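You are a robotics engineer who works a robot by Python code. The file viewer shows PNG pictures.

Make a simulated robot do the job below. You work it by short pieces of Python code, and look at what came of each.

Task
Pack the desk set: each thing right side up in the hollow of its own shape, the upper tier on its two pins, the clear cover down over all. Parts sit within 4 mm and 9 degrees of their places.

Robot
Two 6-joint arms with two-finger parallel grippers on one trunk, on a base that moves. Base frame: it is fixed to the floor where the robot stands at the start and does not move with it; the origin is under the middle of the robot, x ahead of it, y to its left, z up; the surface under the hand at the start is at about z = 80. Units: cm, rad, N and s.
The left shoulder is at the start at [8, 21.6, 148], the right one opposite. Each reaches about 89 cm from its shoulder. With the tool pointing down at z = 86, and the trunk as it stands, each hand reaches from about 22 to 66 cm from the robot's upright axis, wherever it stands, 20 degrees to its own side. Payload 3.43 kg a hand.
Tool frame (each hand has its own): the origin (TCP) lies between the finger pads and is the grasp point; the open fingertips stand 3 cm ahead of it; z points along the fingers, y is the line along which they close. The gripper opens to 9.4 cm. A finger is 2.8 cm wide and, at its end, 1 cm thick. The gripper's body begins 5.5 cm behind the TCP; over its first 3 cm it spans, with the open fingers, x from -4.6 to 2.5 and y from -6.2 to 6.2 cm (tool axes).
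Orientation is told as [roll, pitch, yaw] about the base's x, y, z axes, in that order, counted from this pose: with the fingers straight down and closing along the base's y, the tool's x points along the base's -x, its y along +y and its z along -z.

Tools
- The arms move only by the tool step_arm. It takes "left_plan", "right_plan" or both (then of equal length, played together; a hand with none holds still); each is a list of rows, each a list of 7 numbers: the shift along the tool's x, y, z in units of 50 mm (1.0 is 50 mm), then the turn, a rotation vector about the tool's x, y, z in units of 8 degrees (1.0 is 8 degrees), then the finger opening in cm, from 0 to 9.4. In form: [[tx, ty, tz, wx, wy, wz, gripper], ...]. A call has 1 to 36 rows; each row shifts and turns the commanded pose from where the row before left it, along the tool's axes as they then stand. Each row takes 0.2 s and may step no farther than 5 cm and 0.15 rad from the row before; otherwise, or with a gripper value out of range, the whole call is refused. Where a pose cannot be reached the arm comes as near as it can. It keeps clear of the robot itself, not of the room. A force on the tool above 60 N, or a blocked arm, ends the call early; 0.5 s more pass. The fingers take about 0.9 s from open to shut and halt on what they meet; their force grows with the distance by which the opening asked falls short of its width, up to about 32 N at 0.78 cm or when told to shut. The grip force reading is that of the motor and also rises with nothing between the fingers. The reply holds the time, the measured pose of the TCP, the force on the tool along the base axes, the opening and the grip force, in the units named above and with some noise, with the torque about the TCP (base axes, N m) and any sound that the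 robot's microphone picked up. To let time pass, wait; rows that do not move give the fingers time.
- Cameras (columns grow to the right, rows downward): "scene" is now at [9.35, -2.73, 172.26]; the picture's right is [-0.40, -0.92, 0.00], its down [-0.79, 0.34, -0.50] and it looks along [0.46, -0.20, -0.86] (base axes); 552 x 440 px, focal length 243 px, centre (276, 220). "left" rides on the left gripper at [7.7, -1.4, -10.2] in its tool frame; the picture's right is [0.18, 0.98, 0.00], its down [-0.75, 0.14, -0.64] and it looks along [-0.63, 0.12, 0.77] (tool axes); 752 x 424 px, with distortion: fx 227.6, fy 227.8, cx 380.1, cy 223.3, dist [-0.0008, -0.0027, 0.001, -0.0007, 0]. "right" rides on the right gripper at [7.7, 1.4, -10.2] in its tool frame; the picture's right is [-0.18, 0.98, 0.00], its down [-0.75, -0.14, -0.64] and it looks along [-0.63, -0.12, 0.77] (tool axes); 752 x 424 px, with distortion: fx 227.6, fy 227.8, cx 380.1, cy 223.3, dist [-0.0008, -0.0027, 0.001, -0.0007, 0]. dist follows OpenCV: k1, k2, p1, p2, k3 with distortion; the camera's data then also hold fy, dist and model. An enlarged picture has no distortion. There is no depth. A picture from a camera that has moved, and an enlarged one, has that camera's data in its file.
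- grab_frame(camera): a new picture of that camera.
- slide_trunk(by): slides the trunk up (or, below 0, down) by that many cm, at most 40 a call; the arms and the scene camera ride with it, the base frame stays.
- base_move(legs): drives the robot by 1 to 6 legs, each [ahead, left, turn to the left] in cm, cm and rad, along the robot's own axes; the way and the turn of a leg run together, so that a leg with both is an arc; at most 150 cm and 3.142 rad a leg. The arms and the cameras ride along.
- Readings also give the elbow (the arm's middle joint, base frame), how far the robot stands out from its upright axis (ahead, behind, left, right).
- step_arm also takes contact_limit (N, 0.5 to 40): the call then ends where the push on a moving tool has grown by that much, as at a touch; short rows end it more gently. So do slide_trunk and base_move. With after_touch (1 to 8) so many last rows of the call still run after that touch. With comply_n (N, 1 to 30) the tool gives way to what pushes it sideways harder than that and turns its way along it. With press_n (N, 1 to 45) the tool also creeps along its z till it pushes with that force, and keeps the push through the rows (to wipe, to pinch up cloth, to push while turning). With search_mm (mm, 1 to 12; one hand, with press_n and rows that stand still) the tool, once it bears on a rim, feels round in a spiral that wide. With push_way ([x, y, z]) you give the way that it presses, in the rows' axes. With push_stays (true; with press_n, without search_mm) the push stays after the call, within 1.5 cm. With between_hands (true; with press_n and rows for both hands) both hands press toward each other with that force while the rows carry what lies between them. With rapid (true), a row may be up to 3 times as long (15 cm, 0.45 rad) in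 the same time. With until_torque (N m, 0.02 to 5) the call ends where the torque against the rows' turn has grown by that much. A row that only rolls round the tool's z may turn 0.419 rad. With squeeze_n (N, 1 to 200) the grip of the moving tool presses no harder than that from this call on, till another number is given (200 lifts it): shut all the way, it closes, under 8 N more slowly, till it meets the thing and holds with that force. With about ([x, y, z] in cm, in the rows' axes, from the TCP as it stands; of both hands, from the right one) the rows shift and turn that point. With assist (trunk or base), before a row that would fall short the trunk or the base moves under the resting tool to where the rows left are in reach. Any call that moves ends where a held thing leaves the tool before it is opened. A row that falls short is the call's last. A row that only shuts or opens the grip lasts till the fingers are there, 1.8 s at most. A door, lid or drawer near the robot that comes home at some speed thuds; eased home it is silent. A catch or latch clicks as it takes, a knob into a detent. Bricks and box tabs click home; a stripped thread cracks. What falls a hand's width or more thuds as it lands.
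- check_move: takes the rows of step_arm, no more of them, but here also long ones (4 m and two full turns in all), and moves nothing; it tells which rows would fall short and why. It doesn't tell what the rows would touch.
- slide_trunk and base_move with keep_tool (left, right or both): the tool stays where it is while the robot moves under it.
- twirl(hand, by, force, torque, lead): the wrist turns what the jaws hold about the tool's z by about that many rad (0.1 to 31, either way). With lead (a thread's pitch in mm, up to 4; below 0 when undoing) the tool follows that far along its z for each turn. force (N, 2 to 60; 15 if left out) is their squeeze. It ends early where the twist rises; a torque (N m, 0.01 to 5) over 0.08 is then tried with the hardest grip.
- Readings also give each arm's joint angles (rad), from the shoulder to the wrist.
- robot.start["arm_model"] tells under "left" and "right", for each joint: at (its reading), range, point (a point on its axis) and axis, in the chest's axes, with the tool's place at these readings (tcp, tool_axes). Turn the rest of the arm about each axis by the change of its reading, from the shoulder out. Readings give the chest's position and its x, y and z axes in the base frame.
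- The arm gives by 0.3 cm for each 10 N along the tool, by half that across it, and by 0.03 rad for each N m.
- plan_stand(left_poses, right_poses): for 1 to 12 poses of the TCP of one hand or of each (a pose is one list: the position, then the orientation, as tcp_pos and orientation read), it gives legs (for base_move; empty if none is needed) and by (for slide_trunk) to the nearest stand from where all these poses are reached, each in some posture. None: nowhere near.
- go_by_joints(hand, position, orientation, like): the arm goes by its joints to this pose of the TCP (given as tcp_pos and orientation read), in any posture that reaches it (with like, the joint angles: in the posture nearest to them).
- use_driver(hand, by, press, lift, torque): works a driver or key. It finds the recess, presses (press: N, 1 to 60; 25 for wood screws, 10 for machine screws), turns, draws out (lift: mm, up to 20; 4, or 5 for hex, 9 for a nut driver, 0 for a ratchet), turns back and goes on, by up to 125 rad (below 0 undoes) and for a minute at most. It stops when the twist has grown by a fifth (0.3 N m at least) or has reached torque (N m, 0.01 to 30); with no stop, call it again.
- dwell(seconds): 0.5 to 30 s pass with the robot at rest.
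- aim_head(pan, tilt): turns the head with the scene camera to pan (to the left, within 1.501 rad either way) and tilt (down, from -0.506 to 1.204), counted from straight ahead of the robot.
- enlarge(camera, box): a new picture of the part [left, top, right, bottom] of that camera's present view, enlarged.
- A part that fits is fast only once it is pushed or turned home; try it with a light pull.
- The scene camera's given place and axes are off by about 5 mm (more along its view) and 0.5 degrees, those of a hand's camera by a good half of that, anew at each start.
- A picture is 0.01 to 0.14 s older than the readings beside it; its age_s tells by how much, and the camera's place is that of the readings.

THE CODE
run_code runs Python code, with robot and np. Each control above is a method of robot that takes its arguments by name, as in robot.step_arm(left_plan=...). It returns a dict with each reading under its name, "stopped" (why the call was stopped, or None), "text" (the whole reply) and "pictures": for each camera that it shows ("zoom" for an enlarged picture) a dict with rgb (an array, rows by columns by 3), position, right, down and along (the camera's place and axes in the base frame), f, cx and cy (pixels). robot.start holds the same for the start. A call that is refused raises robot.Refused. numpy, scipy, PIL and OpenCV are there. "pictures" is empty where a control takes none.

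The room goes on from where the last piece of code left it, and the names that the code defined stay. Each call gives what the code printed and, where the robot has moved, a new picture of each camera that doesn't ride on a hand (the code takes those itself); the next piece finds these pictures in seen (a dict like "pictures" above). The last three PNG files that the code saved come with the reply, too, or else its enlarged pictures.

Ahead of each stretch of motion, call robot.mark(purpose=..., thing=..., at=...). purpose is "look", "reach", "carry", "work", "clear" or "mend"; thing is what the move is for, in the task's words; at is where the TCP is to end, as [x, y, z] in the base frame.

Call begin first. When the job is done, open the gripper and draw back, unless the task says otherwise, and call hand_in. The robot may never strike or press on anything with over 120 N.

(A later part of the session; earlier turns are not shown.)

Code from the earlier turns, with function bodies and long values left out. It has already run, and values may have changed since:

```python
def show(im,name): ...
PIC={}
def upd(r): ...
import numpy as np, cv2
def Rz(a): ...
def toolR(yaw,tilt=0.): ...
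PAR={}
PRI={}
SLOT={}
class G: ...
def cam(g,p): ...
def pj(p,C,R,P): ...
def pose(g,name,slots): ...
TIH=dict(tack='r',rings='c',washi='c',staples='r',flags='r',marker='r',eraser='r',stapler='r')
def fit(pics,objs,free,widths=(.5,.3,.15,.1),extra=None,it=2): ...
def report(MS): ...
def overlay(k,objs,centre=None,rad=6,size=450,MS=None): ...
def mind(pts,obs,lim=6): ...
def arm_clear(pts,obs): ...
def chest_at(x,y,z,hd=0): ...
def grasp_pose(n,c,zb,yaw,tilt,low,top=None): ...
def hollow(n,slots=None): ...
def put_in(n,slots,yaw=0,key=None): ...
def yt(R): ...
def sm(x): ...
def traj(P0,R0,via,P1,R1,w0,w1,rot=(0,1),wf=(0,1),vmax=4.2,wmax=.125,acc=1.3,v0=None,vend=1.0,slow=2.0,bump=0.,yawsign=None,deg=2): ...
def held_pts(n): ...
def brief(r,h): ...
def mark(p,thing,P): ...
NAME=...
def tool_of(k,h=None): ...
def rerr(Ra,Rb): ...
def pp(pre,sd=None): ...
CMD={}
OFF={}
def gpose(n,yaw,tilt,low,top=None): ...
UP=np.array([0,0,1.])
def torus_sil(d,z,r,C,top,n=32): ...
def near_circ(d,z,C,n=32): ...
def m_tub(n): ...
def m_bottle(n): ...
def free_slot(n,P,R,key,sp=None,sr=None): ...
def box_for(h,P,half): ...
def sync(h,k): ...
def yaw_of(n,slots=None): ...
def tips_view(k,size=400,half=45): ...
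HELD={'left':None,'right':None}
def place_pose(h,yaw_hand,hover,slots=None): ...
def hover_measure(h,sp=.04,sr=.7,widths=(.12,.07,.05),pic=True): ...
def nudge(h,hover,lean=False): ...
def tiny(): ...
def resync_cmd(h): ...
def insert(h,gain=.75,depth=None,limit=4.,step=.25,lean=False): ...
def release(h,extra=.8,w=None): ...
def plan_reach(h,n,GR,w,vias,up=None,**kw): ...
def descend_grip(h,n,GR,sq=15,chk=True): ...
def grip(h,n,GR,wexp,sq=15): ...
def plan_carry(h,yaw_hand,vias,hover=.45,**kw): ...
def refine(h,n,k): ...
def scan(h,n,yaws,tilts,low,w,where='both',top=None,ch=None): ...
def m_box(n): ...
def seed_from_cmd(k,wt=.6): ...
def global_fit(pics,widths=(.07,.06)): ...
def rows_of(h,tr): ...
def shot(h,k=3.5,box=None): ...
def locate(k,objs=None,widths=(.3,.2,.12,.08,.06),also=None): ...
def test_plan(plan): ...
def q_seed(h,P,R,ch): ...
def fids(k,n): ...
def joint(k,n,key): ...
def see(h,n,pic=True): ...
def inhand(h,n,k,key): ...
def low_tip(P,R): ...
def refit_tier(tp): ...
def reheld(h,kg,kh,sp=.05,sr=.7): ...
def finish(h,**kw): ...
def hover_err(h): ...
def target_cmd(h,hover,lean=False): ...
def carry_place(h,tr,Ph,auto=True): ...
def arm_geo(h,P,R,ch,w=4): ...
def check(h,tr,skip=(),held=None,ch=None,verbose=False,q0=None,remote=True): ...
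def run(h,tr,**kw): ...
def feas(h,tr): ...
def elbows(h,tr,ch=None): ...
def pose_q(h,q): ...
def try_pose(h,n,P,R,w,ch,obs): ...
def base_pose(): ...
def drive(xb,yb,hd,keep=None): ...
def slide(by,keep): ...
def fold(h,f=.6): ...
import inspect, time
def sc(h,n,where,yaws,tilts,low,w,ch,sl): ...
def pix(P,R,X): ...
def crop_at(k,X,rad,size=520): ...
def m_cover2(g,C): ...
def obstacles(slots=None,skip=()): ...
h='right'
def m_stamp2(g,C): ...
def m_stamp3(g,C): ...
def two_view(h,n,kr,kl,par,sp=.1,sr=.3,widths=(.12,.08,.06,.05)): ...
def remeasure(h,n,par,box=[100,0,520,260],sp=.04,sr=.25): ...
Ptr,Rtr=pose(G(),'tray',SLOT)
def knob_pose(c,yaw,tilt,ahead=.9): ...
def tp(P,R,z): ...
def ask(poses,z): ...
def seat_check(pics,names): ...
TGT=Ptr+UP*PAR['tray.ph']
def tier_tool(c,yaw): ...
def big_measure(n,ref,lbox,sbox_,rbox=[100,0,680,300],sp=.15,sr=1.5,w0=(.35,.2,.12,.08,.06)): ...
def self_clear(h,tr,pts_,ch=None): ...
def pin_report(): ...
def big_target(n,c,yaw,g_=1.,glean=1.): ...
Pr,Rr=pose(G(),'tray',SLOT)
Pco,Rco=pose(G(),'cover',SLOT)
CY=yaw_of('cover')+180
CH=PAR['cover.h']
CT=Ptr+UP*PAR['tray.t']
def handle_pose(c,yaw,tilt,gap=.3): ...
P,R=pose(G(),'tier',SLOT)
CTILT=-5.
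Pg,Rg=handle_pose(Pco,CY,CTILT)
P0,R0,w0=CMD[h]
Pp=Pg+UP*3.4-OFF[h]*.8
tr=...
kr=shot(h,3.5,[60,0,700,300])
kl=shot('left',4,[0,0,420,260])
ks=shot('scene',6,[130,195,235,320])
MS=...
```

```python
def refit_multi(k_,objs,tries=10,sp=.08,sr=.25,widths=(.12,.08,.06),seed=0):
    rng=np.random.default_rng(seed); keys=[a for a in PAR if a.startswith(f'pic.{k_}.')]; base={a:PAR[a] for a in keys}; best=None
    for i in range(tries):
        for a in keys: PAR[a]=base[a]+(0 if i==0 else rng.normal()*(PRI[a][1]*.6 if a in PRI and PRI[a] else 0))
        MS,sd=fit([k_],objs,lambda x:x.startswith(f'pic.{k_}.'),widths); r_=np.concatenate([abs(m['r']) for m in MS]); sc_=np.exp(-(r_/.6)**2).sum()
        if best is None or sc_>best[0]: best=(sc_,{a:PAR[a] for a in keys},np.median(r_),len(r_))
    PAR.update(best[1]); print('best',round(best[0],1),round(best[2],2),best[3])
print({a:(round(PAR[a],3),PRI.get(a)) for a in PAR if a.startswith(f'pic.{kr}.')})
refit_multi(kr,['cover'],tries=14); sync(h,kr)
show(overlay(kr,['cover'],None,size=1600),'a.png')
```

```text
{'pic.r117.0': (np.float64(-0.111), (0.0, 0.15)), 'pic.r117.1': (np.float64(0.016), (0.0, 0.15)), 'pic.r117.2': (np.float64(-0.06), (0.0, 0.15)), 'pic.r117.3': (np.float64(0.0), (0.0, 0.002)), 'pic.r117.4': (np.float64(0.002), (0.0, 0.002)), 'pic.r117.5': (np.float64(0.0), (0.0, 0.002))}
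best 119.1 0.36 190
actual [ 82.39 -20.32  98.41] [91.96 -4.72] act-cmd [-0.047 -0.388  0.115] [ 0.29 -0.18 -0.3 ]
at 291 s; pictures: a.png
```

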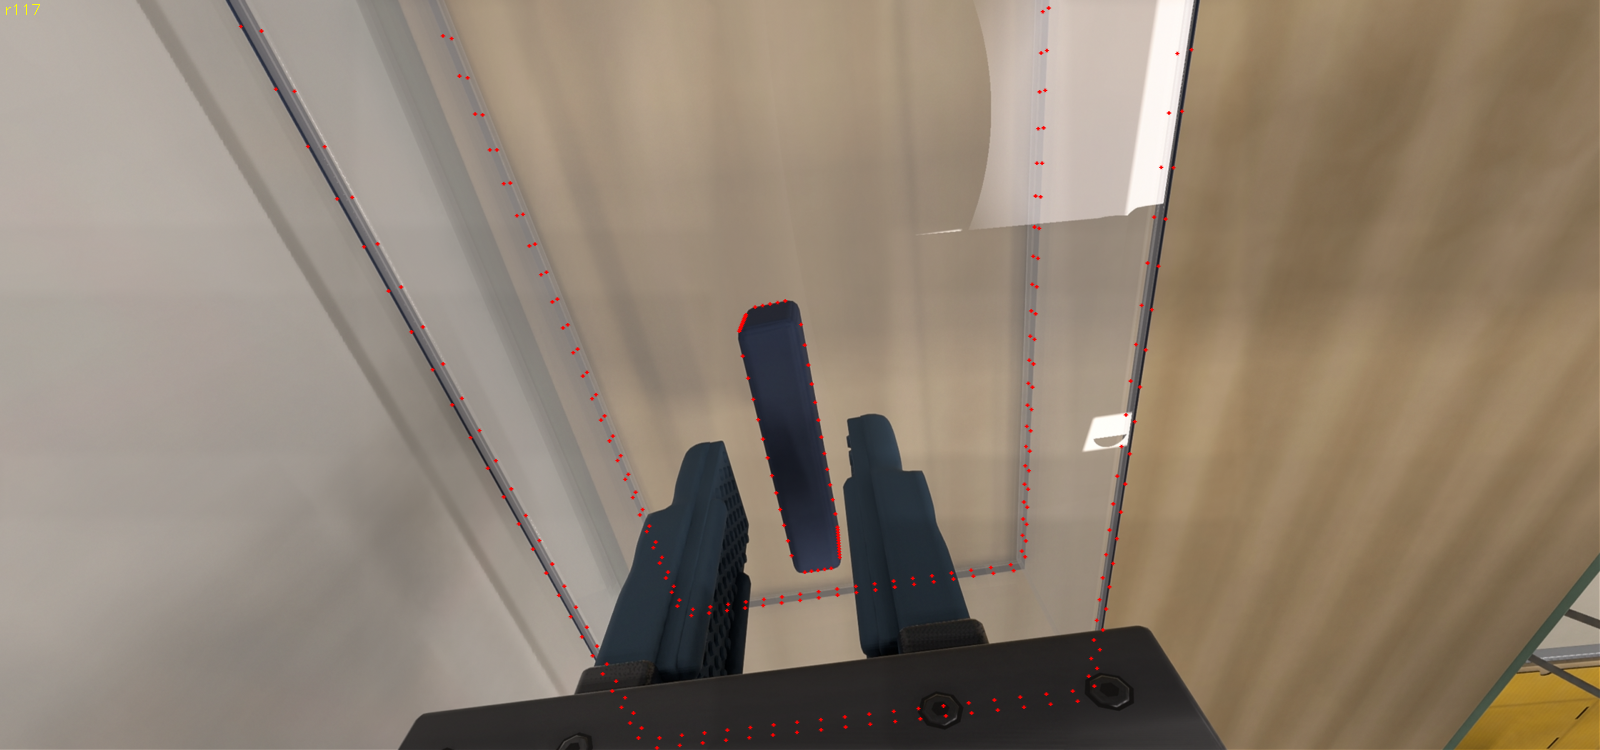

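```python
a_,b_=PAR['cover.a'],PAR['cover.b']
def prof(k_,u,sgn):
    p=PIC[k_]; offs=np.arange(-.9,.7,.01); out=[]
    for du in np.linspace(-2,2,21):
        X=np.array([Pco+Rco@[u+du,sgn*(b_/2+o_),0] for o_ in offs]); uv=pj(cam(G(),p),X) if False else None
    return offs
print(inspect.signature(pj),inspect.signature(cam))
im=[overlay(kr,['cover'],Pco+Rco@[u,s*b_/2,0],rad=1.5,size=400) for u,s in((2,1),(2,-1),(-a_/2,-1),(-a_/2,.35))]
im2=[overlay(kr,[],Pco+Rco@[u,s*b_/2,0],rad=1.5,size=400) for u,s in((2,1),(2,-1),(-a_/2,-1),(-a_/2,.35))]
im2=[np.clip((x.astype(float)-x.mean((0,1)))*3.5+128,0,255).astype(np.uint8) for x in im2]
show(np.vstack([np.hstack(im),np.hstack(im2)]),'a.png')
```

```text
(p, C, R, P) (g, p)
at 291 s; pictures: a.png
```

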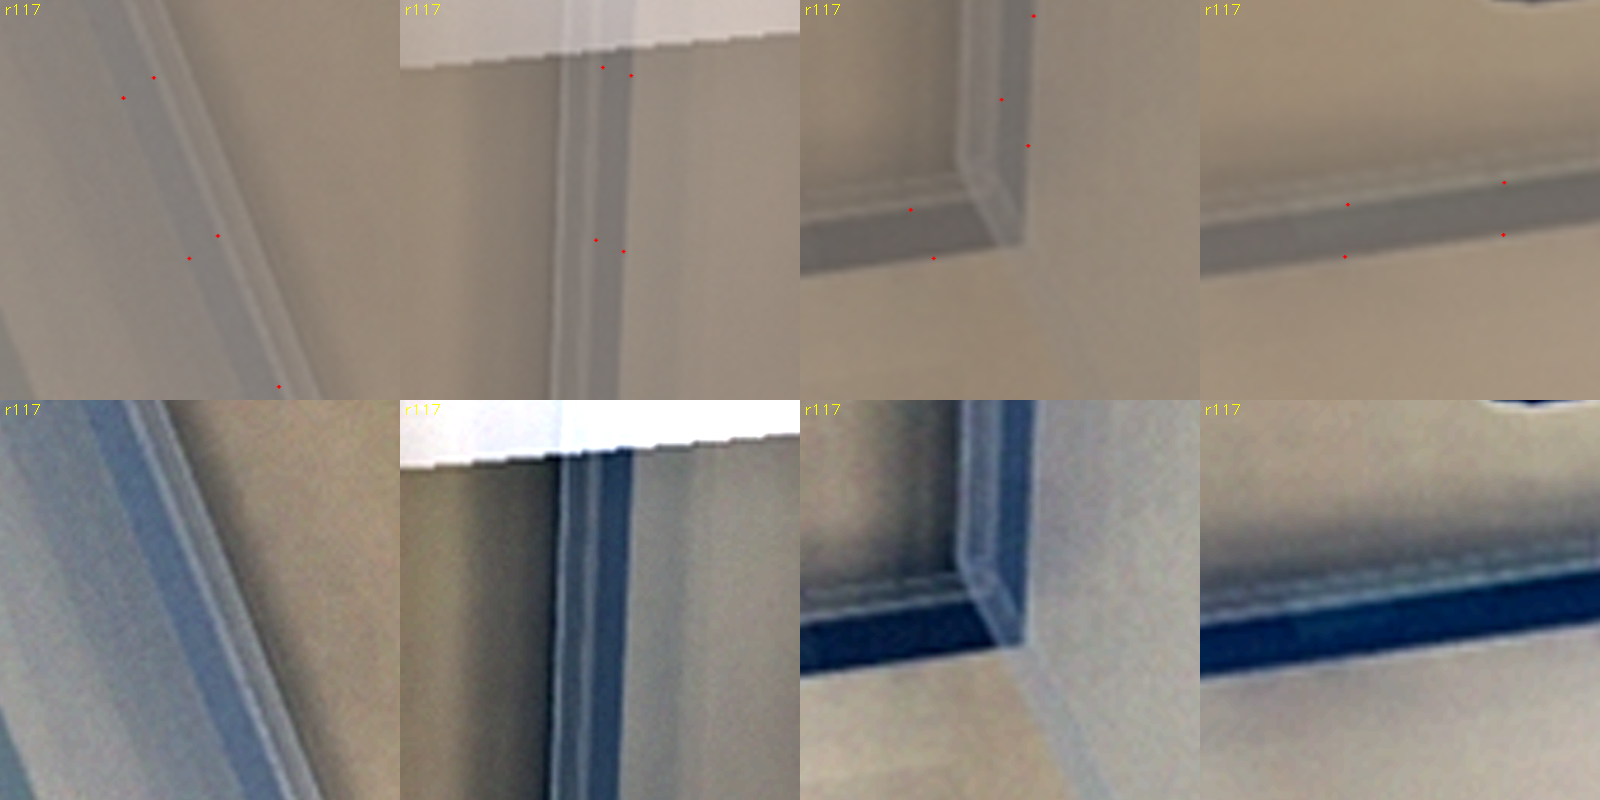

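```python
Pg,Rg=handle_pose(Pco,CY,CTILT,gap=.35); P0,R0,w0=CMD[h]; P1=Pg-OFF[h]; R1=Rz(np.radians(.25))@Rg
tr=traj(P0,R0,[],P1,R1,w0,w0,vend=.8,slow=1.); check(h,tr)
r=run(h,tr+[tr[-1],(tr[-1][0],tr[-1][1],0.)],squeeze_n=200); print(r['right_moment'])
kg=shot(h,3.5,[60,0,700,300]); MS,sd=fit([kg],['cover'],lambda x:x.startswith(f'pic.{kg}.'),(.25,.15,.1,.07)); report(MS); sync(h,kg)
Pt,Rt=tool_of(kg); print('cover in tool',(Pco-Pt)@Rt,'handle in tool',(Pco+UP*(CH+1.5)-Pt)@Rt,'tips over top',low_tip(Pt,Rt)-Pco[2]-CH)
per=np.array([(u,v) for u in np.linspace(-a_/2,a_/2,41) for v in(-b_/2,b_/2)]+[(u,v) for u in(-a_/2,a_/2) for v in np.linspace(-b_/2,b_/2,29)])
CPTS=np.vstack([np.c_[per,np.full(len(per),z)] for z in(0,3.5,7,CH)])
HELD[h]=('cover',(Pco-Pt)@Rt,Rt.T@Rco,r['right_width'],CPTS)
show(overlay(kg,['cover'],None,size=1600),'a.png')
```

```text
4 rows; ik -0.0 -@0 | mg 0.37 j5@0 | ext 2.6 -@3 | fing 0.35 cover@3 | body 6 -@0 | arm 8.1 wall@2 | other 24 -@0
t=293.1 stopped=None tcp=[ 82.33 -20.29  95.28] cmd=[ 82.51 -19.75  94.89] yt=[92.41 -4.64] F=[0.7, -0.7, 1.2] w=1.55 g=32.2 chest=144.01
   ["right joints allow a turn about the tool's z of: [4.538, -1.222]"]
[0.08, 0.06, 0.0]
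r120:cover 146/165 0.24
actual [ 82.46 -20.21  95.09] [92.4  -4.73] act-cmd [-0.048 -0.461  0.198] [ 0.28 -0.16 -0.11]
cover in tool [-1.07960033  0.03990925 14.1906438 ] handle in tool [-0.07534615  0.00319212  2.04376073] tips over top 0.43788206532469154
at 293 s; pictures: scene, a.png
```

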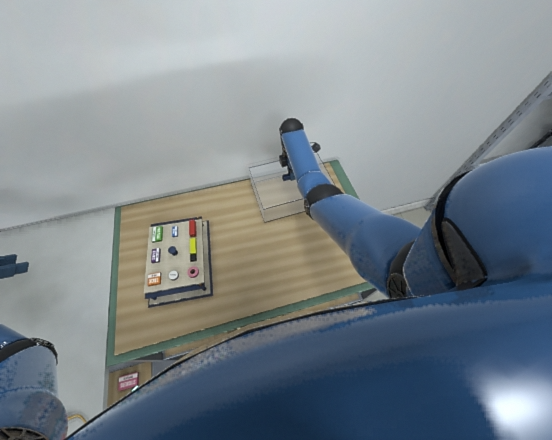

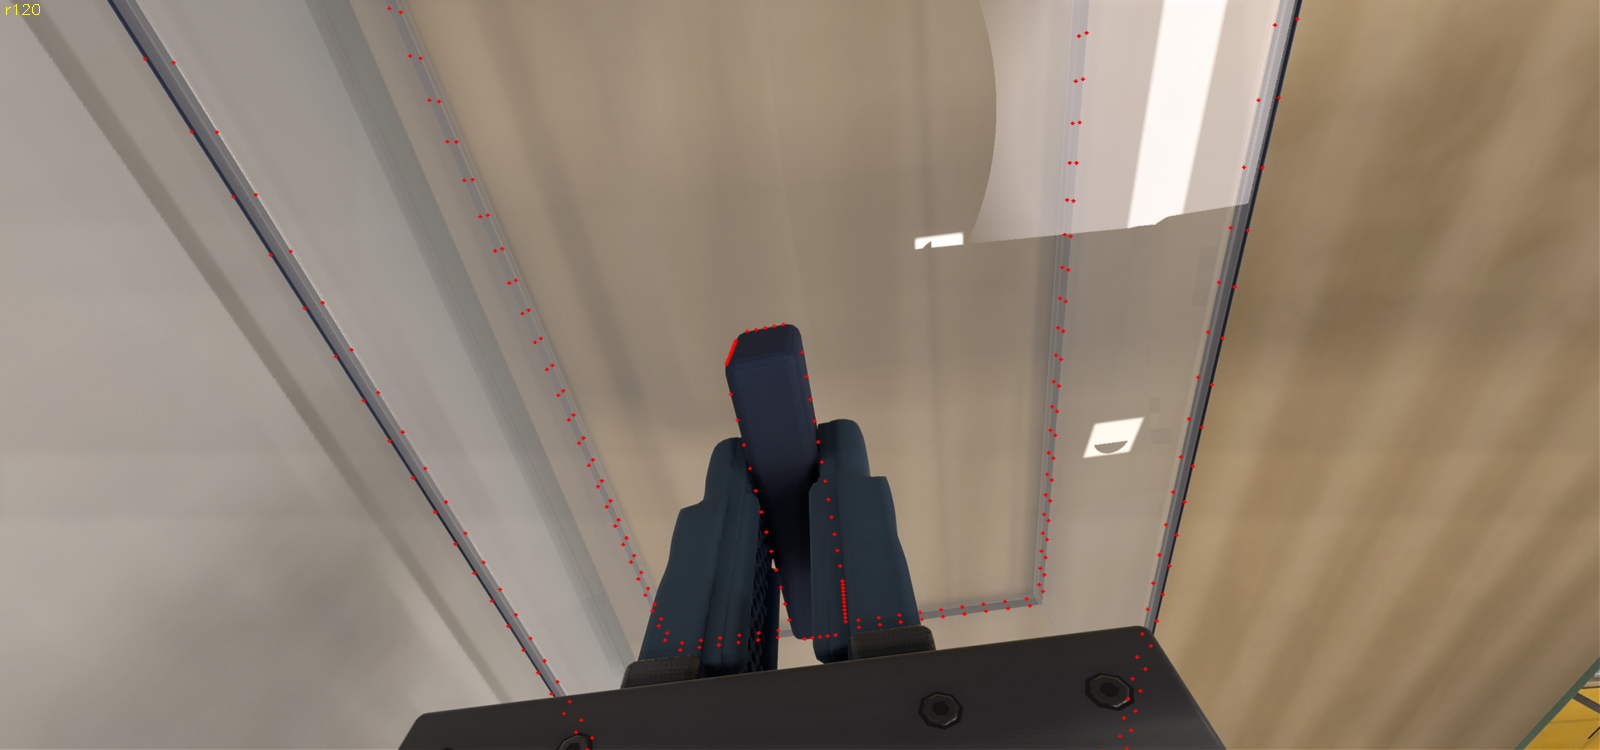

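```python
CYT=yaw_of('tray')   # cover's yaw at its place
mark('carry',NAME['cover'],tier_tool(CT,CYT)[0]); r=slide(6.3,None); print(r['right_moment'],r['right_ft_force'])
kr,kl,ks=big_measure('cover',['tray','tier'],[0,0,420,260],[125,130,365,320],rbox=[60,0,700,300],sp=.12,sr=.5,w0=(.25,.15,.1,.07))
Ph,Rh=tier_tool(np.r_[CT[:2],89.2],CYT); P0,R0,w0=CMD[h]; Pp=Ph-np.array([0,-.2,.05]); off=P0-pose(G(),'cover',SLOT)[0]; print(off,Ph,yt(Rh))
for rot_ in ((.3,.86),(.22,.86)):
    vias=[np.array(v)+[0,0,off[2]] for v in [(81.6,-16,90.5),(78.5,-3,93),(72,14,93.3),(66,25,93.2),(63.7,28.8,92.8),(63.5,29.1,91.)]]
    tr=traj(P0,R0,vias,Pp,Rh,0,0,rot=rot_,vmax=4.0,wmax=.115,acc=.9,v0=.9,vend=.8)
    check(h,tr,skip=('cover',),held=HELD[h],verbose=(rot_[0]==.3)); sc_=self_clear(h,tr,CPTS); print(rot_,min(a for a,b in sc_),min(b for a,b in sc_))
tiny()
```

```text
t=294.4 stopped=None tcp=[ 60.67  64.03 115.33] cmd=[ 60.93  63.73 115.3 ] yt=[-41.99  36.96] F=[0.9, 0.2, 0.3] w=3.74 g=0.0 chest=150.26
t=294.4 stopped=None tcp=[ 82.39 -20.14 101.45] cmd=[ 82.51 -19.75 101.19] yt=[92.41 -4.64] F=[-0.7, -0.4, -2.8] w=1.55 g=32.3 chest=150.26
[0.02, 0.01, 0.02] [-0.7, -0.4, -2.8]
l122:tray 85/90 0.19; l122:tier 227/228 0.12
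s123:tray 184/189 0.13; s123:tier 285/285 0.19
r121:cover 149/171 0.28; l122:cover 362/368 0.10; l122:tray 85/91 0.18; l122:tier 227/228 0.12; s123:cover 121/121 0.12; s123:tray 184/189 0.13; s123:tier 285/285 0.19
 slip(tool) [ 0.002 -0.003  0.   ] [ 0.02  0.01 -0.03]  lean [0.05 0.02] pos [ 82.32 -20.23  87.02] yaw -87.69
actual [ 82.32 -20.13 101.25] [92.42 -4.73] act-cmd [-0.182 -0.384  0.059] [ 0.28 -0.09 -0.09]
[ 0.18929305  0.47957199 14.17274056] [ 63.41982594  29.02630088 103.43162899] (np.float64(175.16603254890396), np.float64(-4.710763813267655))
0 [ 82.2 -19.7 101.6] [93. -5.] 1.6 ik=-0.0- mg=0.44j5 ext=3.0- fing=6- body=6- arm=8.4wall other=24- held=2.82wall
1 [ 82.1 -19.  102.2] [93. -5.] 1.6 ik=-0.0- mg=0.42j5 ext=3.5- fing=6- body=6- arm=8.5wall other=24- held=2.99wall
2 [ 81.7 -17.7 103.1] [93. -5.] 1.6 ik=-0.0- mg=0.37j5 ext=4.1- fing=6- body=6- arm=8.8wall other=24- held=3.3wall
3 [ 81.2 -15.6 104.2] [93. -5.] 1.6 ik=-0.0- mg=0.32j5 ext=5.0- fing=6- body=6- arm=9.3wall other=24- held=3.8wall
4 [ 80.5 -12.6 105.3] [93. -5.] 1.6 ik=-0.0- mg=0.26j5 ext=6.0- fing=6- body=6- arm=10.1wall other=24- held=4.53wall
5 [ 79.6  -8.9 106.2] [93. -5.] 1.6 ik=-0.0- mg=0.22j5 ext=6.8- fing=6- body=6- arm=10.9wall other=24- held=5.42wall
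6 [ 78.6  -5.2 106.7] [93. -5.] 1.6 ik=-0.0- mg=0.19j5 ext=7.3- fing=6- body=6- arm=12.0wall other=24- held=6-
7 [ 77.5  -1.8 107.1] [95. -5.] 1.6 ik=-0.0- mg=0.17j5 ext=7.7- fing=6- body=6- arm=13.1wall other=24- held=6-
8 [ 76.7   0.7 107.2] [100.  -5.] 1.6 ik=-0.0- mg=0.16j5 ext=7.9- fing=6- body=6- arm=14.1wall other=24- held=5.12tray
9 [ 76.    2.6 107.3] [105.  -5.] 1.6 ik=-0.0- mg=0.16j5 ext=8.1- fing=6- body=6- arm=15.0wall other=24- held=3.92stapl
10 [ 75.4   4.4 107.4] [111.  -5.] 1.6 ik=-0.0- mg=0.16j5 ext=8.3- fing=6- body=6- arm=15.8wall other=24- held=3.19stapl
11 [ 74.7   5.9 107.4] [117.  -5.] 1.6 ik=-0.0- mg=0.17j5 ext=8.4- fing=6- body=6- arm=16.6wall other=24- held=3.21stapl
12 [ 74.2   7.4 107.4] [122.  -5.] 1.6 ik=-0.0- mg=0.17j5 ext=8.5- fing=6- body=6- arm=17.3wall other=24- held=3.25stapl
13 [ 73.6   8.9 107.4] [128.  -5.] 1.6 ik=-0.0- mg=0.18j5 ext=8.5- fing=6- body=6- arm=18.0wall other=24- held=3.34stapl
14 [ 73.   10.3 107.5] [134.  -5.] 1.6 ik=-0.0- mg=0.18j5 ext=8.5- fing=6- body=6- arm=18.7wall other=24- held=3.43stapl
15 [ 72.4  11.7 107.5] [140.  -5.] 1.6 ik=-0.0- mg=0.19j5 ext=8.5- fing=6- body=6- arm=19.5wall other=24- held=2.53tier
16 [ 71.8  13.1 107.5] [146.  -5.] 1.6 ik=-0.0- mg=0.19j5 ext=8.5- fing=6- body=6- arm=20.2wall other=24- held=2.17tier
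17 [ 71.1  14.6 107.5] [152.  -5.] 1.6 ik=-0.0- mg=0.2j5 ext=8.4- fing=6- body=6- arm=20.9wall other=24- held=2.21tier
18 [ 70.4  16.1 107.5] [158.  -5.] 1.6 ik=-0.0- mg=0.21j5 ext=8.3- fing=6- body=6- arm=21.7wall other=24- held=2.21tier
19 [ 69.5  17.8 107.5] [164.  -5.] 1.6 ik=-0.0- mg=0.22j5 ext=8.1- fing=6- body=6- arm=22.6wall other=24- held=2.25tier
20 [ 68.5  19.7 107.5] [169.  -5.] 1.6 ik=-0.0- mg=0.23j5 ext=7.9- fing=6- body=6- arm=23.7wall other=24- held=2.56tier
21 [ 67.2  22.1 107.4] [174.  -5.] 1.6 ik=-0.0- mg=0.24j5 ext=7.5- fing=6- body=6- arm=24- other=24- held=3.71tier
22 [ 65.6  24.8 107.3] [175.  -5.] 1.6 ik=-0.0- mg=0.26j5 ext=6.7- fing=6- body=6- arm=24- other=24- held=4.09stapl
23 [ 64.4  27.  107.2] [175.  -5.] 1.6 ik=-0.0- mg=0.28j5 ext=6.0- fing=6- body=6- arm=24- other=22.96arm held=3.96tack
24 [ 63.6  28.3 106.6] [175.  -5.] 1.6 ik=-0.0- mg=0.31j5 ext=5.4- fing=6- body=6- arm=24- other=21.71arm held=3.81tack
25 [ 63.4  28.6 105.6] [175.  -5.] 1.6 ik=-0.0- mg=0.35j5 ext=4.9- fing=6- body=6- arm=24- other=21.42arm held=3.14tack
26 [ 63.3  28.7 104.8] [175.  -5.] 1.6 ik=-0.0- mg=0.37j5 ext=4.6- fing=6- body=6- arm=24- other=21.34arm held=2.52tray
27 [ 63.3  28.8 104. ] [175.  -5.] 1.6 ik=-0.0- mg=0.4j5 ext=4.3- fing=6- body=6- arm=24- other=21.29arm held=1.93tier
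28 [ 63.2  28.8 103.4] [175.  -5.] 1.6 ik=-0.0- mg=0.42j5 ext=4.0- fing=6- body=6- arm=24- other=21.28arm held=1.49tier
29 rows; ik -0.0 -@0 | mg 0.16 j5@8 | ext 3.0 -@0 | fing 6 -@0 | body 6 -@0 | arm 8.4 wall@0 | other 21.28 arm@28 | held 1.49 tier@28
  held: [2.82, 2.99, 3.3, 3.8, 4.53, 5.42, 6, 6, 5.12, 3.92, 3.19, 3.21, 3.25, 3.34, 3.43, 2.53, 2.17, 2.21, 2.21, 2.25, 2.56, 3.71, 4.09, 3.96, 3.81, 3.14, 2.52, 1.93, 1.49]
(0.3, 0.86) 16.2 37.8
28 rows; ik -0.0 -@0 | mg 0.17 j5@8 | ext 3.1 -@0 | fing 6 -@0 | body 6 -@0 | arm 8.4 wall@0 | other 21.28 arm@27 | held 1.49 tier@27
  held: [2.82, 3.0, 3.32, 3.85, 4.61, 5.5, 5.69, 5.34, 4.88, 4.32, 3.22, 3.2, 3.24, 3.28, 3.31, 2.22, 2.18, 2.2, 2.21, 2.33, 3.4, 4.1, 3.97, 3.84, 3.18, 2.54, 1.95, 1.49]
(0.22, 0.86) 16.1 37.8
at 294 s; pictures: scene, t.png
```

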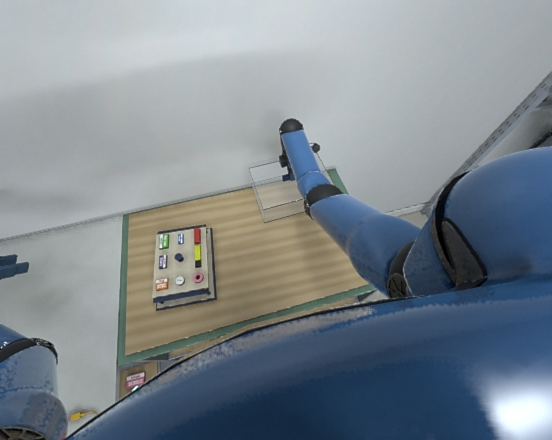

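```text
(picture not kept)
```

```python
r=run(h,tr+[tr[-1]]); assert r['stopped'] is None; print(r['right_moment'],r['right_ft_force'])
def cover_report():
    P,R=pose(G(),'cover',SLOT); Pr,Rr=pose(G(),'tray',SLOT); o=[]
    for su in(-1,1):
        for sv in(-1,1):
            c=(P+R@[su*15,sv*10.5,0]-Pr)@Rr; o.append(np.round(c-[su*15,sv*10.5,PAR['tray.t']],2).tolist())
    print(' rim corners off (u,v,height over plate)',o,'yaw err',round(yaw_of('cover')-yaw_of('tray'),2),'centre',np.round(P-CT,3)); return np.array(o)
kr,kl,ks=big_measure('cover',['tray','tier'],[0,0,420,280],[125,170,255,325],rbox=[60,0,700,300],sp=.3,sr=.6,w0=(.4,.25,.15,.1,.07)); cover_report()
show(overlay(kr,['cover','tray','tier'],None,size=1500),'a.png'); show(overlay(kl,['cover'],None,size=1400),'b.png'); show(overlay(ks,['cover'],None,size=900),'c.png')
```

```text
t=300.5 stopped=None tcp=[ 63.62  28.98 103.61] cmd=[ 63.42  29.23 103.38] yt=[175.06  -5.04] F=[-0.5, -0.1, -2.4] w=1.55 g=32.4 chest=150.19
   ["right joints allow a turn about the tool's z of: [5.061, -0.698]"]
[0.01, 0.01, 0.03] [-0.5, -0.1, -2.4]
l125:tray 81/90 0.22; l125:tier 193/228 0.10
s126:tray 109/119 0.16; s126:tier 105/127 0.15
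r124:cover 163/166 0.26; r124:tier 84/101 0.28; l125:cover 278/280 0.12; l125:tray 80/90 0.22; l125:tier 194/228 0.12; s126:cover 124/124 0.07; s126:tray 109/119 0.16; s126:tier 105/128 0.15
 slip(tool) [ 0.011 -0.001  0.003] [ 0.02  0.02 -0.03]  lean [-0.35 -0.11] pos [63.73 29.03 89.28] yaw -4.91
actual [ 63.55  29.01 103.52] [175.17  -5.04] act-cmd [ 0.125 -0.214  0.135] [ 0.09 -0.34  0.  ]
 rim corners off (u,v,height over plate) [[0.22, 0.02, 7.82], [0.21, 0.02, 7.87], [0.22, 0.04, 8.0], [0.21, 0.04, 8.05]] yaw err 0.03 centre [0.22  0.009 7.937]
at 301 s; pictures: scene, a.png, b.png, c.png
```

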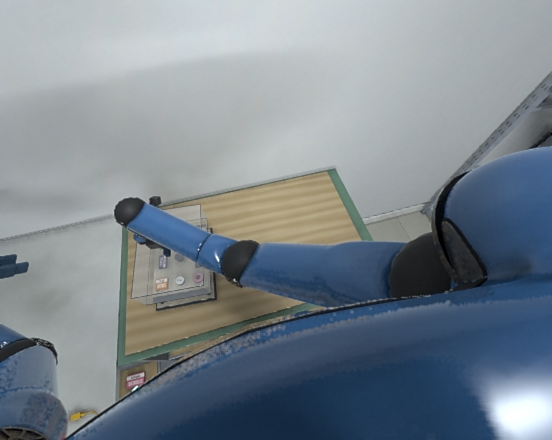

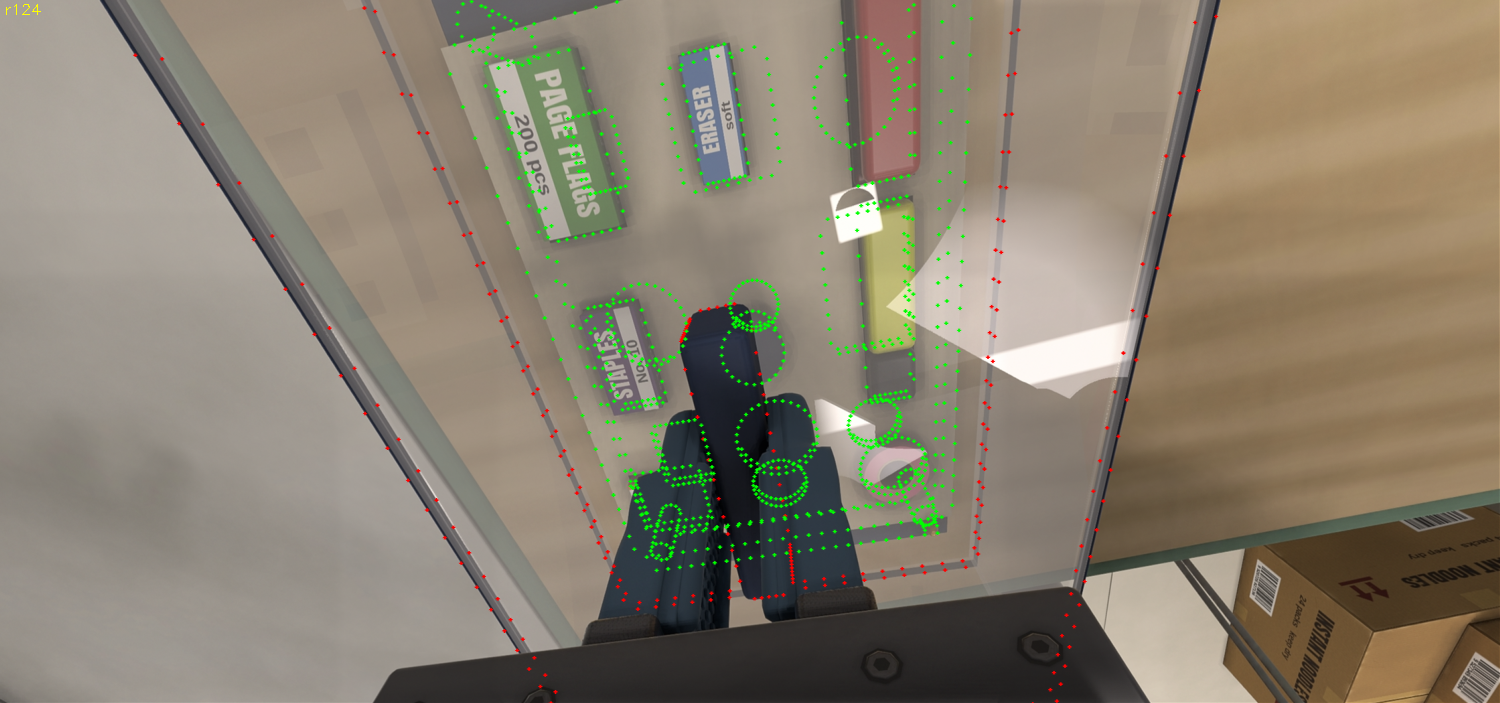

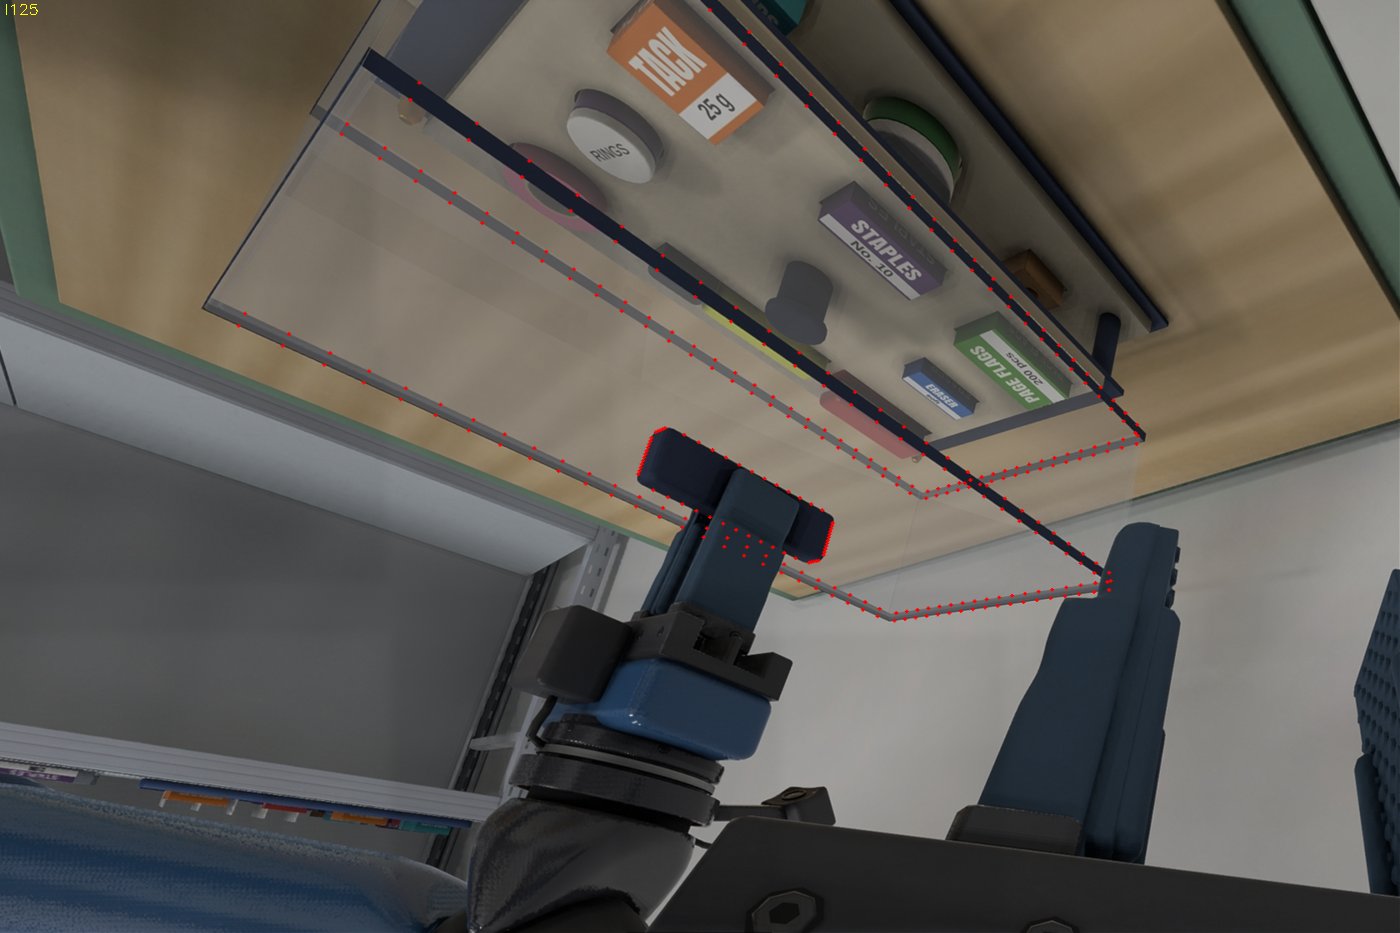

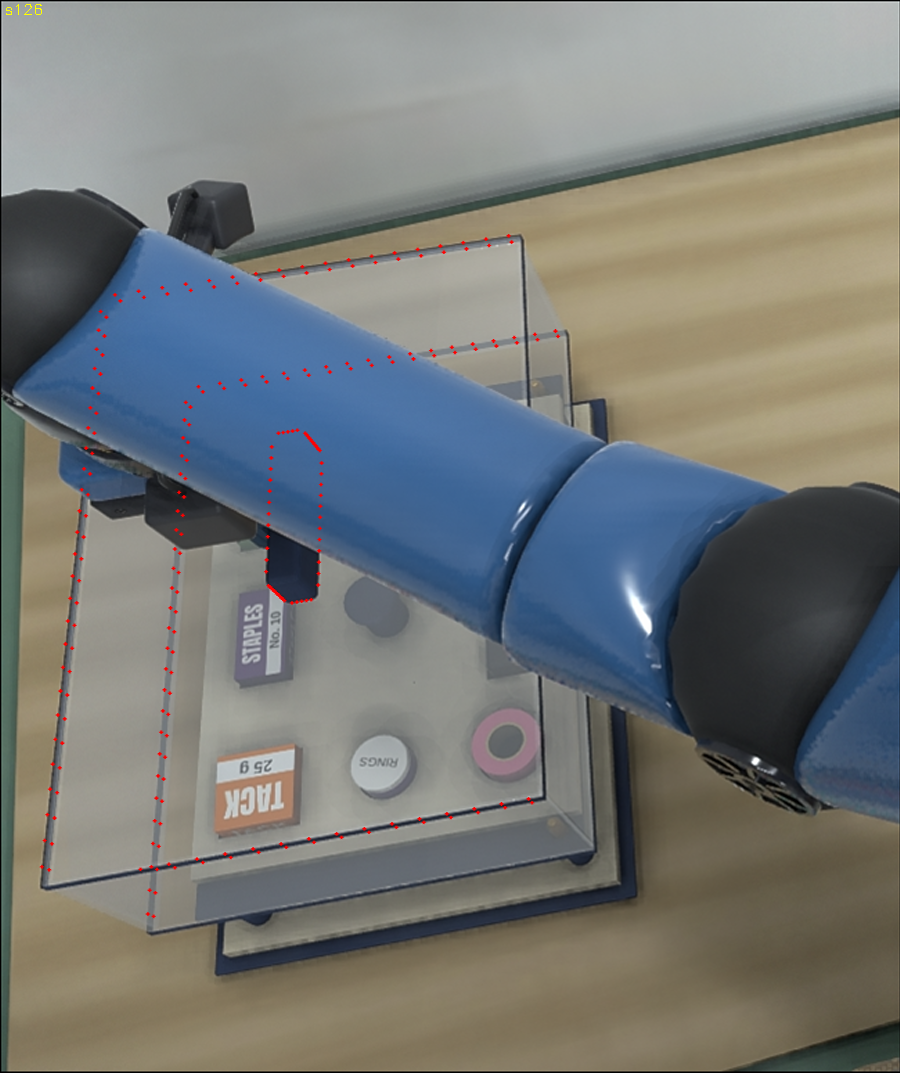

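```python
P1,R1=big_target('cover',CT+UP*7.05,CYT,1.,1.); P0,R0,w0=CMD[h]; print(P1-P0)
r=run(h,[(P0+(P1-P0)*[.7,.7,.45],R1,w0),(P1,R1,w0)]); assert r['stopped'] is None
r=upd(robot.slide_trunk(by=-5.5,contact_limit=5.)); print(r['stopped'],r['chest position'],r['right_ft_force'])
assert r['stopped'] is None
for h_ in('left','right'): P,R,w=CMD[h_]; CMD[h_]=(P-UP*5.5,R,w); brief(r,h_)
kr,kl,ks=big_measure('cover',['tray','tier'],[0,0,420,280],[115,170,245,325],rbox=[60,0,700,300],sp=.3,sr=.6,w0=(.3,.2,.15,.1,.07)); cover_report()
show(overlay(kl,['cover'],None,size=1400),'b.png'); show(overlay(ks,['cover'],None,size=900),'c.png')
```

```text
[-0.13294575  0.01843619 -0.88597385]
t=301.4 stopped=None tcp=[ 63.4   28.97 102.86] cmd=[ 63.29  29.24 102.5 ] yt=[175.11  -4.53] F=[-0.1, 0.1, -2.8] w=1.55 g=31.7 chest=150.19
   ["right joints allow a turn about the tool's z of: [5.061, -0.698]"]
None [13.46, -0.46, 144.95] [0.0, 0.7, -1.9]
t=305.3 stopped=None tcp=[ 60.57  64.16 109.85] cmd=[ 60.93  63.73 109.8 ] yt=[-41.99  36.96] F=[-0.5, -1.0, -0.9] w=3.74 g=0.0 chest=144.95
t=305.3 stopped=None tcp=[63.35 28.97 97.32] cmd=[63.29 29.24 97.  ] yt=[175.11  -4.53] F=[0.0, 0.7, -1.9] w=1.55 g=31.6 chest=144.95
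l128:tray 85/116 0.58; l128:tier 213/264 0.09
s129:tray 83/121 0.18; s129:tier 105/113 0.08
r127:cover 81/82 0.22; r127:tier 64/77 0.17; l128:cover 205/205 0.18; l128:tray 85/116 0.59; l128:tier 212/264 0.08; s129:cover 91/91 0.07; s129:tray 83/121 0.17; s129:tier 105/113 0.08
 slip(tool) [-0.012  0.003  0.001] [-0.04 -0.01 -0.03]  lean [ 0.16 -0.2 ] pos [63.42 29.09 82.91] yaw -4.91
actual [63.37 29.05 97.14] [175.14  -4.53] act-cmd [ 0.081 -0.199  0.148] [ 0.33 -0.19  0.  ]
 rim corners off (u,v,height over plate) [[-0.09, 0.06, 1.57], [-0.1, 0.06, 1.64], [-0.09, 0.07, 1.48], [-0.1, 0.07, 1.55]] yaw err 0.03 centre [-0.092  0.072  1.56 ]
at 305 s; pictures: scene, b.png, c.png
```

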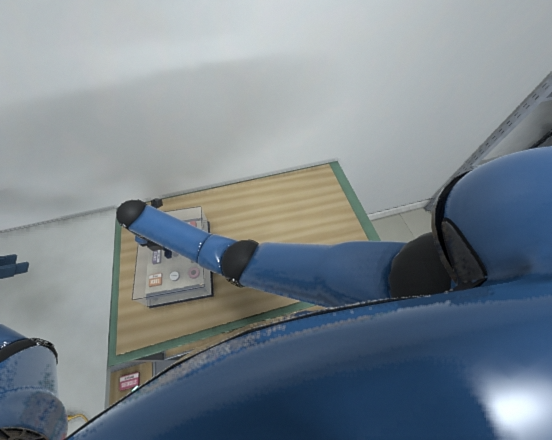

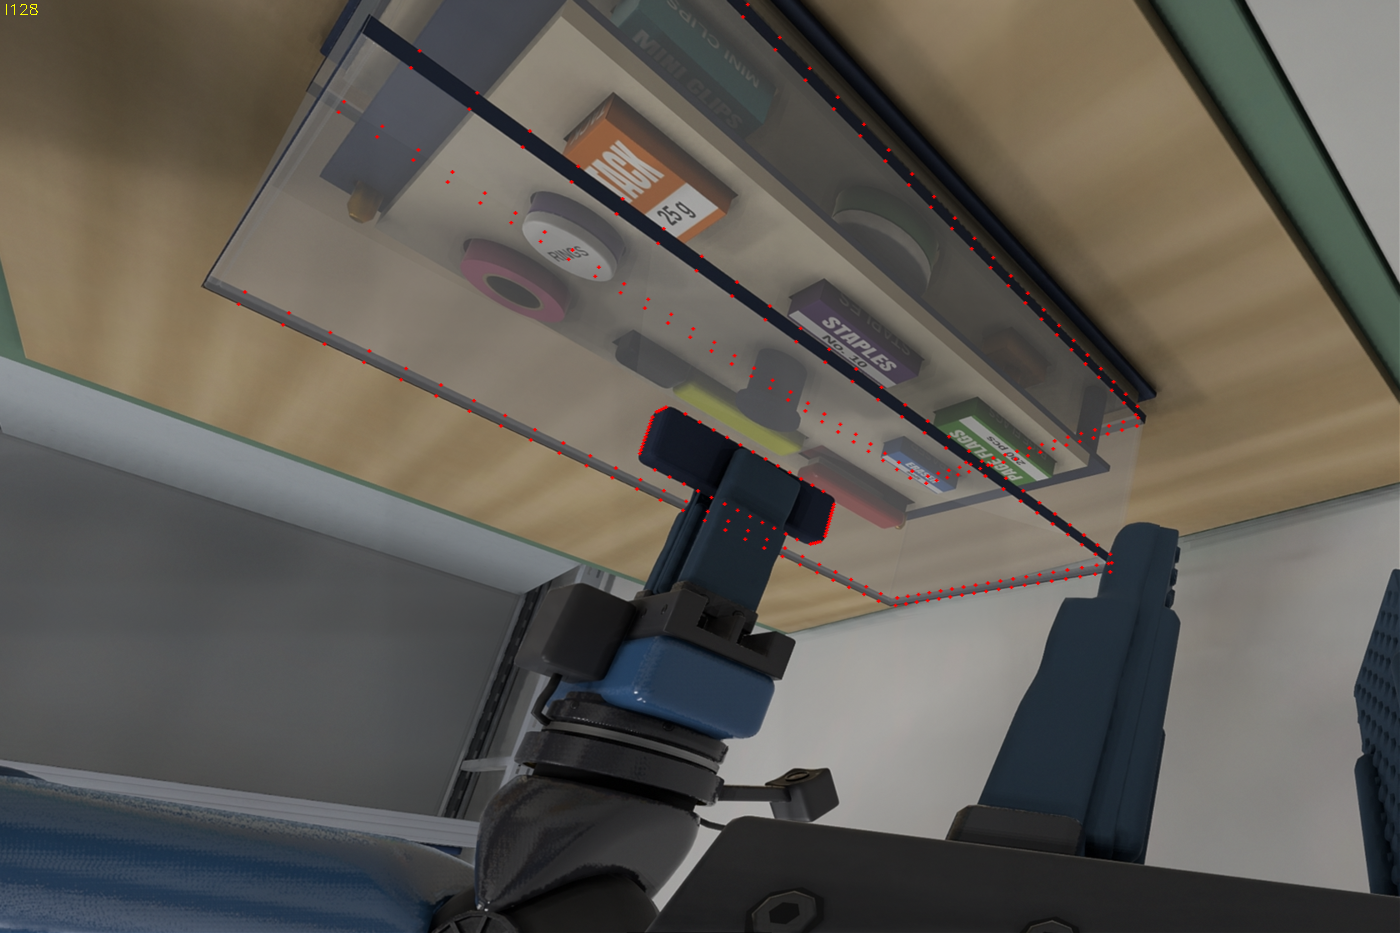

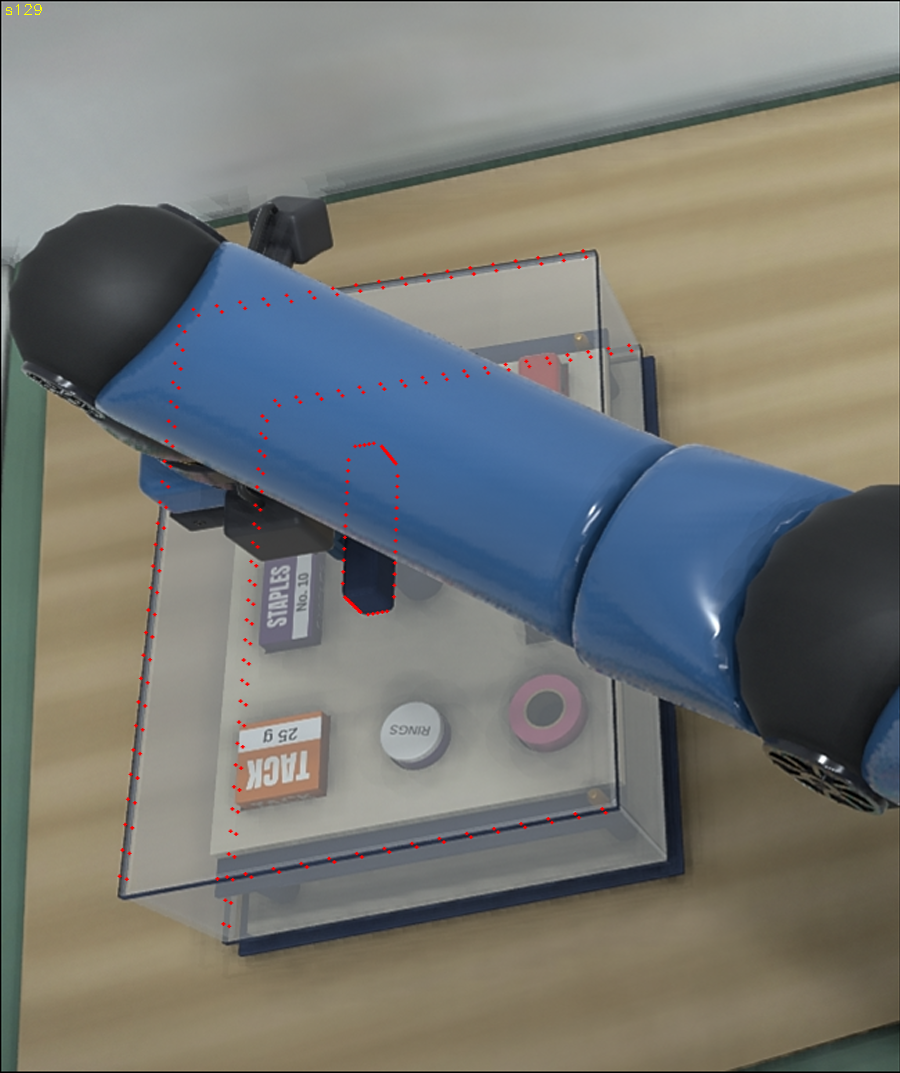

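```python
P0,R0,w0=CMD[h]; P1=P0+[.07,-.06,0]
r=run(h,[(P1-UP*z,R0,w0) for z in (.2,.5,.8,1.1,1.38,1.58,1.7)]+[(P1-UP*1.7,R0,w0)]*2,contact_limit=4.5); print(r['right_moment'],r.get('right_mean force'))
kr,kl,ks=big_measure('cover',['tray','tier'],[0,0,420,280],[115,170,245,325],rbox=[60,0,700,300],sp=.3,sr=.6,w0=(.25,.15,.1,.07)); cover_report()
show(np.hstack([overlay(kl,[],Pr+Rr@[15,10.5,1],rad=3,size=500),overlay(kl,[],Pr+Rr@[-15,-10.5,1],rad=3,size=500),overlay(ks,[],Pr+Rr@[-15,-10.5,1],rad=3,size=500)]),'a.png')
```

```text
t=307.6 stopped=stopped in row 9 (right hand): the force on the tool changed by as much as was asked; the commanded pose now lies on the row's line, as far along as the tool got tcp=[63.49 29.03 95.74] cmd=[63.36 29.18 95.3 ] yt=[175.1  -4.7] F=[1.0, 0.1, -2.5] w=1.55 g=32.4 chest=144.95
   ["right joints allow a turn about the tool's z of: [5.061, -0.698]", "stopped in row 9 (right hand): the force on the tool changed by as much as was asked; the commanded pose now lies on the row's line, as far along as the tool got"]
[-0.1, -0.08, 0.05] [-0.62, 0.56, 1.32]
l131:tray 94/117 0.82; l131:tier 202/242 0.08
s132:tray 95/123 0.11; s132:tier 106/113 0.08
r130:cover 81/82 0.24; r130:tier 64/72 0.33; l131:cover 183/206 0.15; l131:tray 93/117 0.90; l131:tier 204/244 0.07; s132:cover 72/74 0.07; s132:tray 96/123 0.11; s132:tier 106/113 0.09
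 slip(tool) [-0.001  0.014 -0.   ] [-0.07  0.01 -0.03]  lean [-0.04  0.02] pos [63.6  28.99 81.37] yaw -4.95
actual [63.5  28.99 95.61] [175.09  -4.74] act-cmd [ 0.148 -0.19   0.31 ] [ 0.18 -0.39 -0.05]
 rim corners off (u,v,height over plate) [[0.09, -0.02, 0.01], [0.09, -0.02, 0.01], [0.09, -0.02, 0.04], [0.09, -0.02, 0.03]] yaw err -0.0 centre [ 0.091 -0.03   0.023]
at 308 s; pictures: scene, a.png
```

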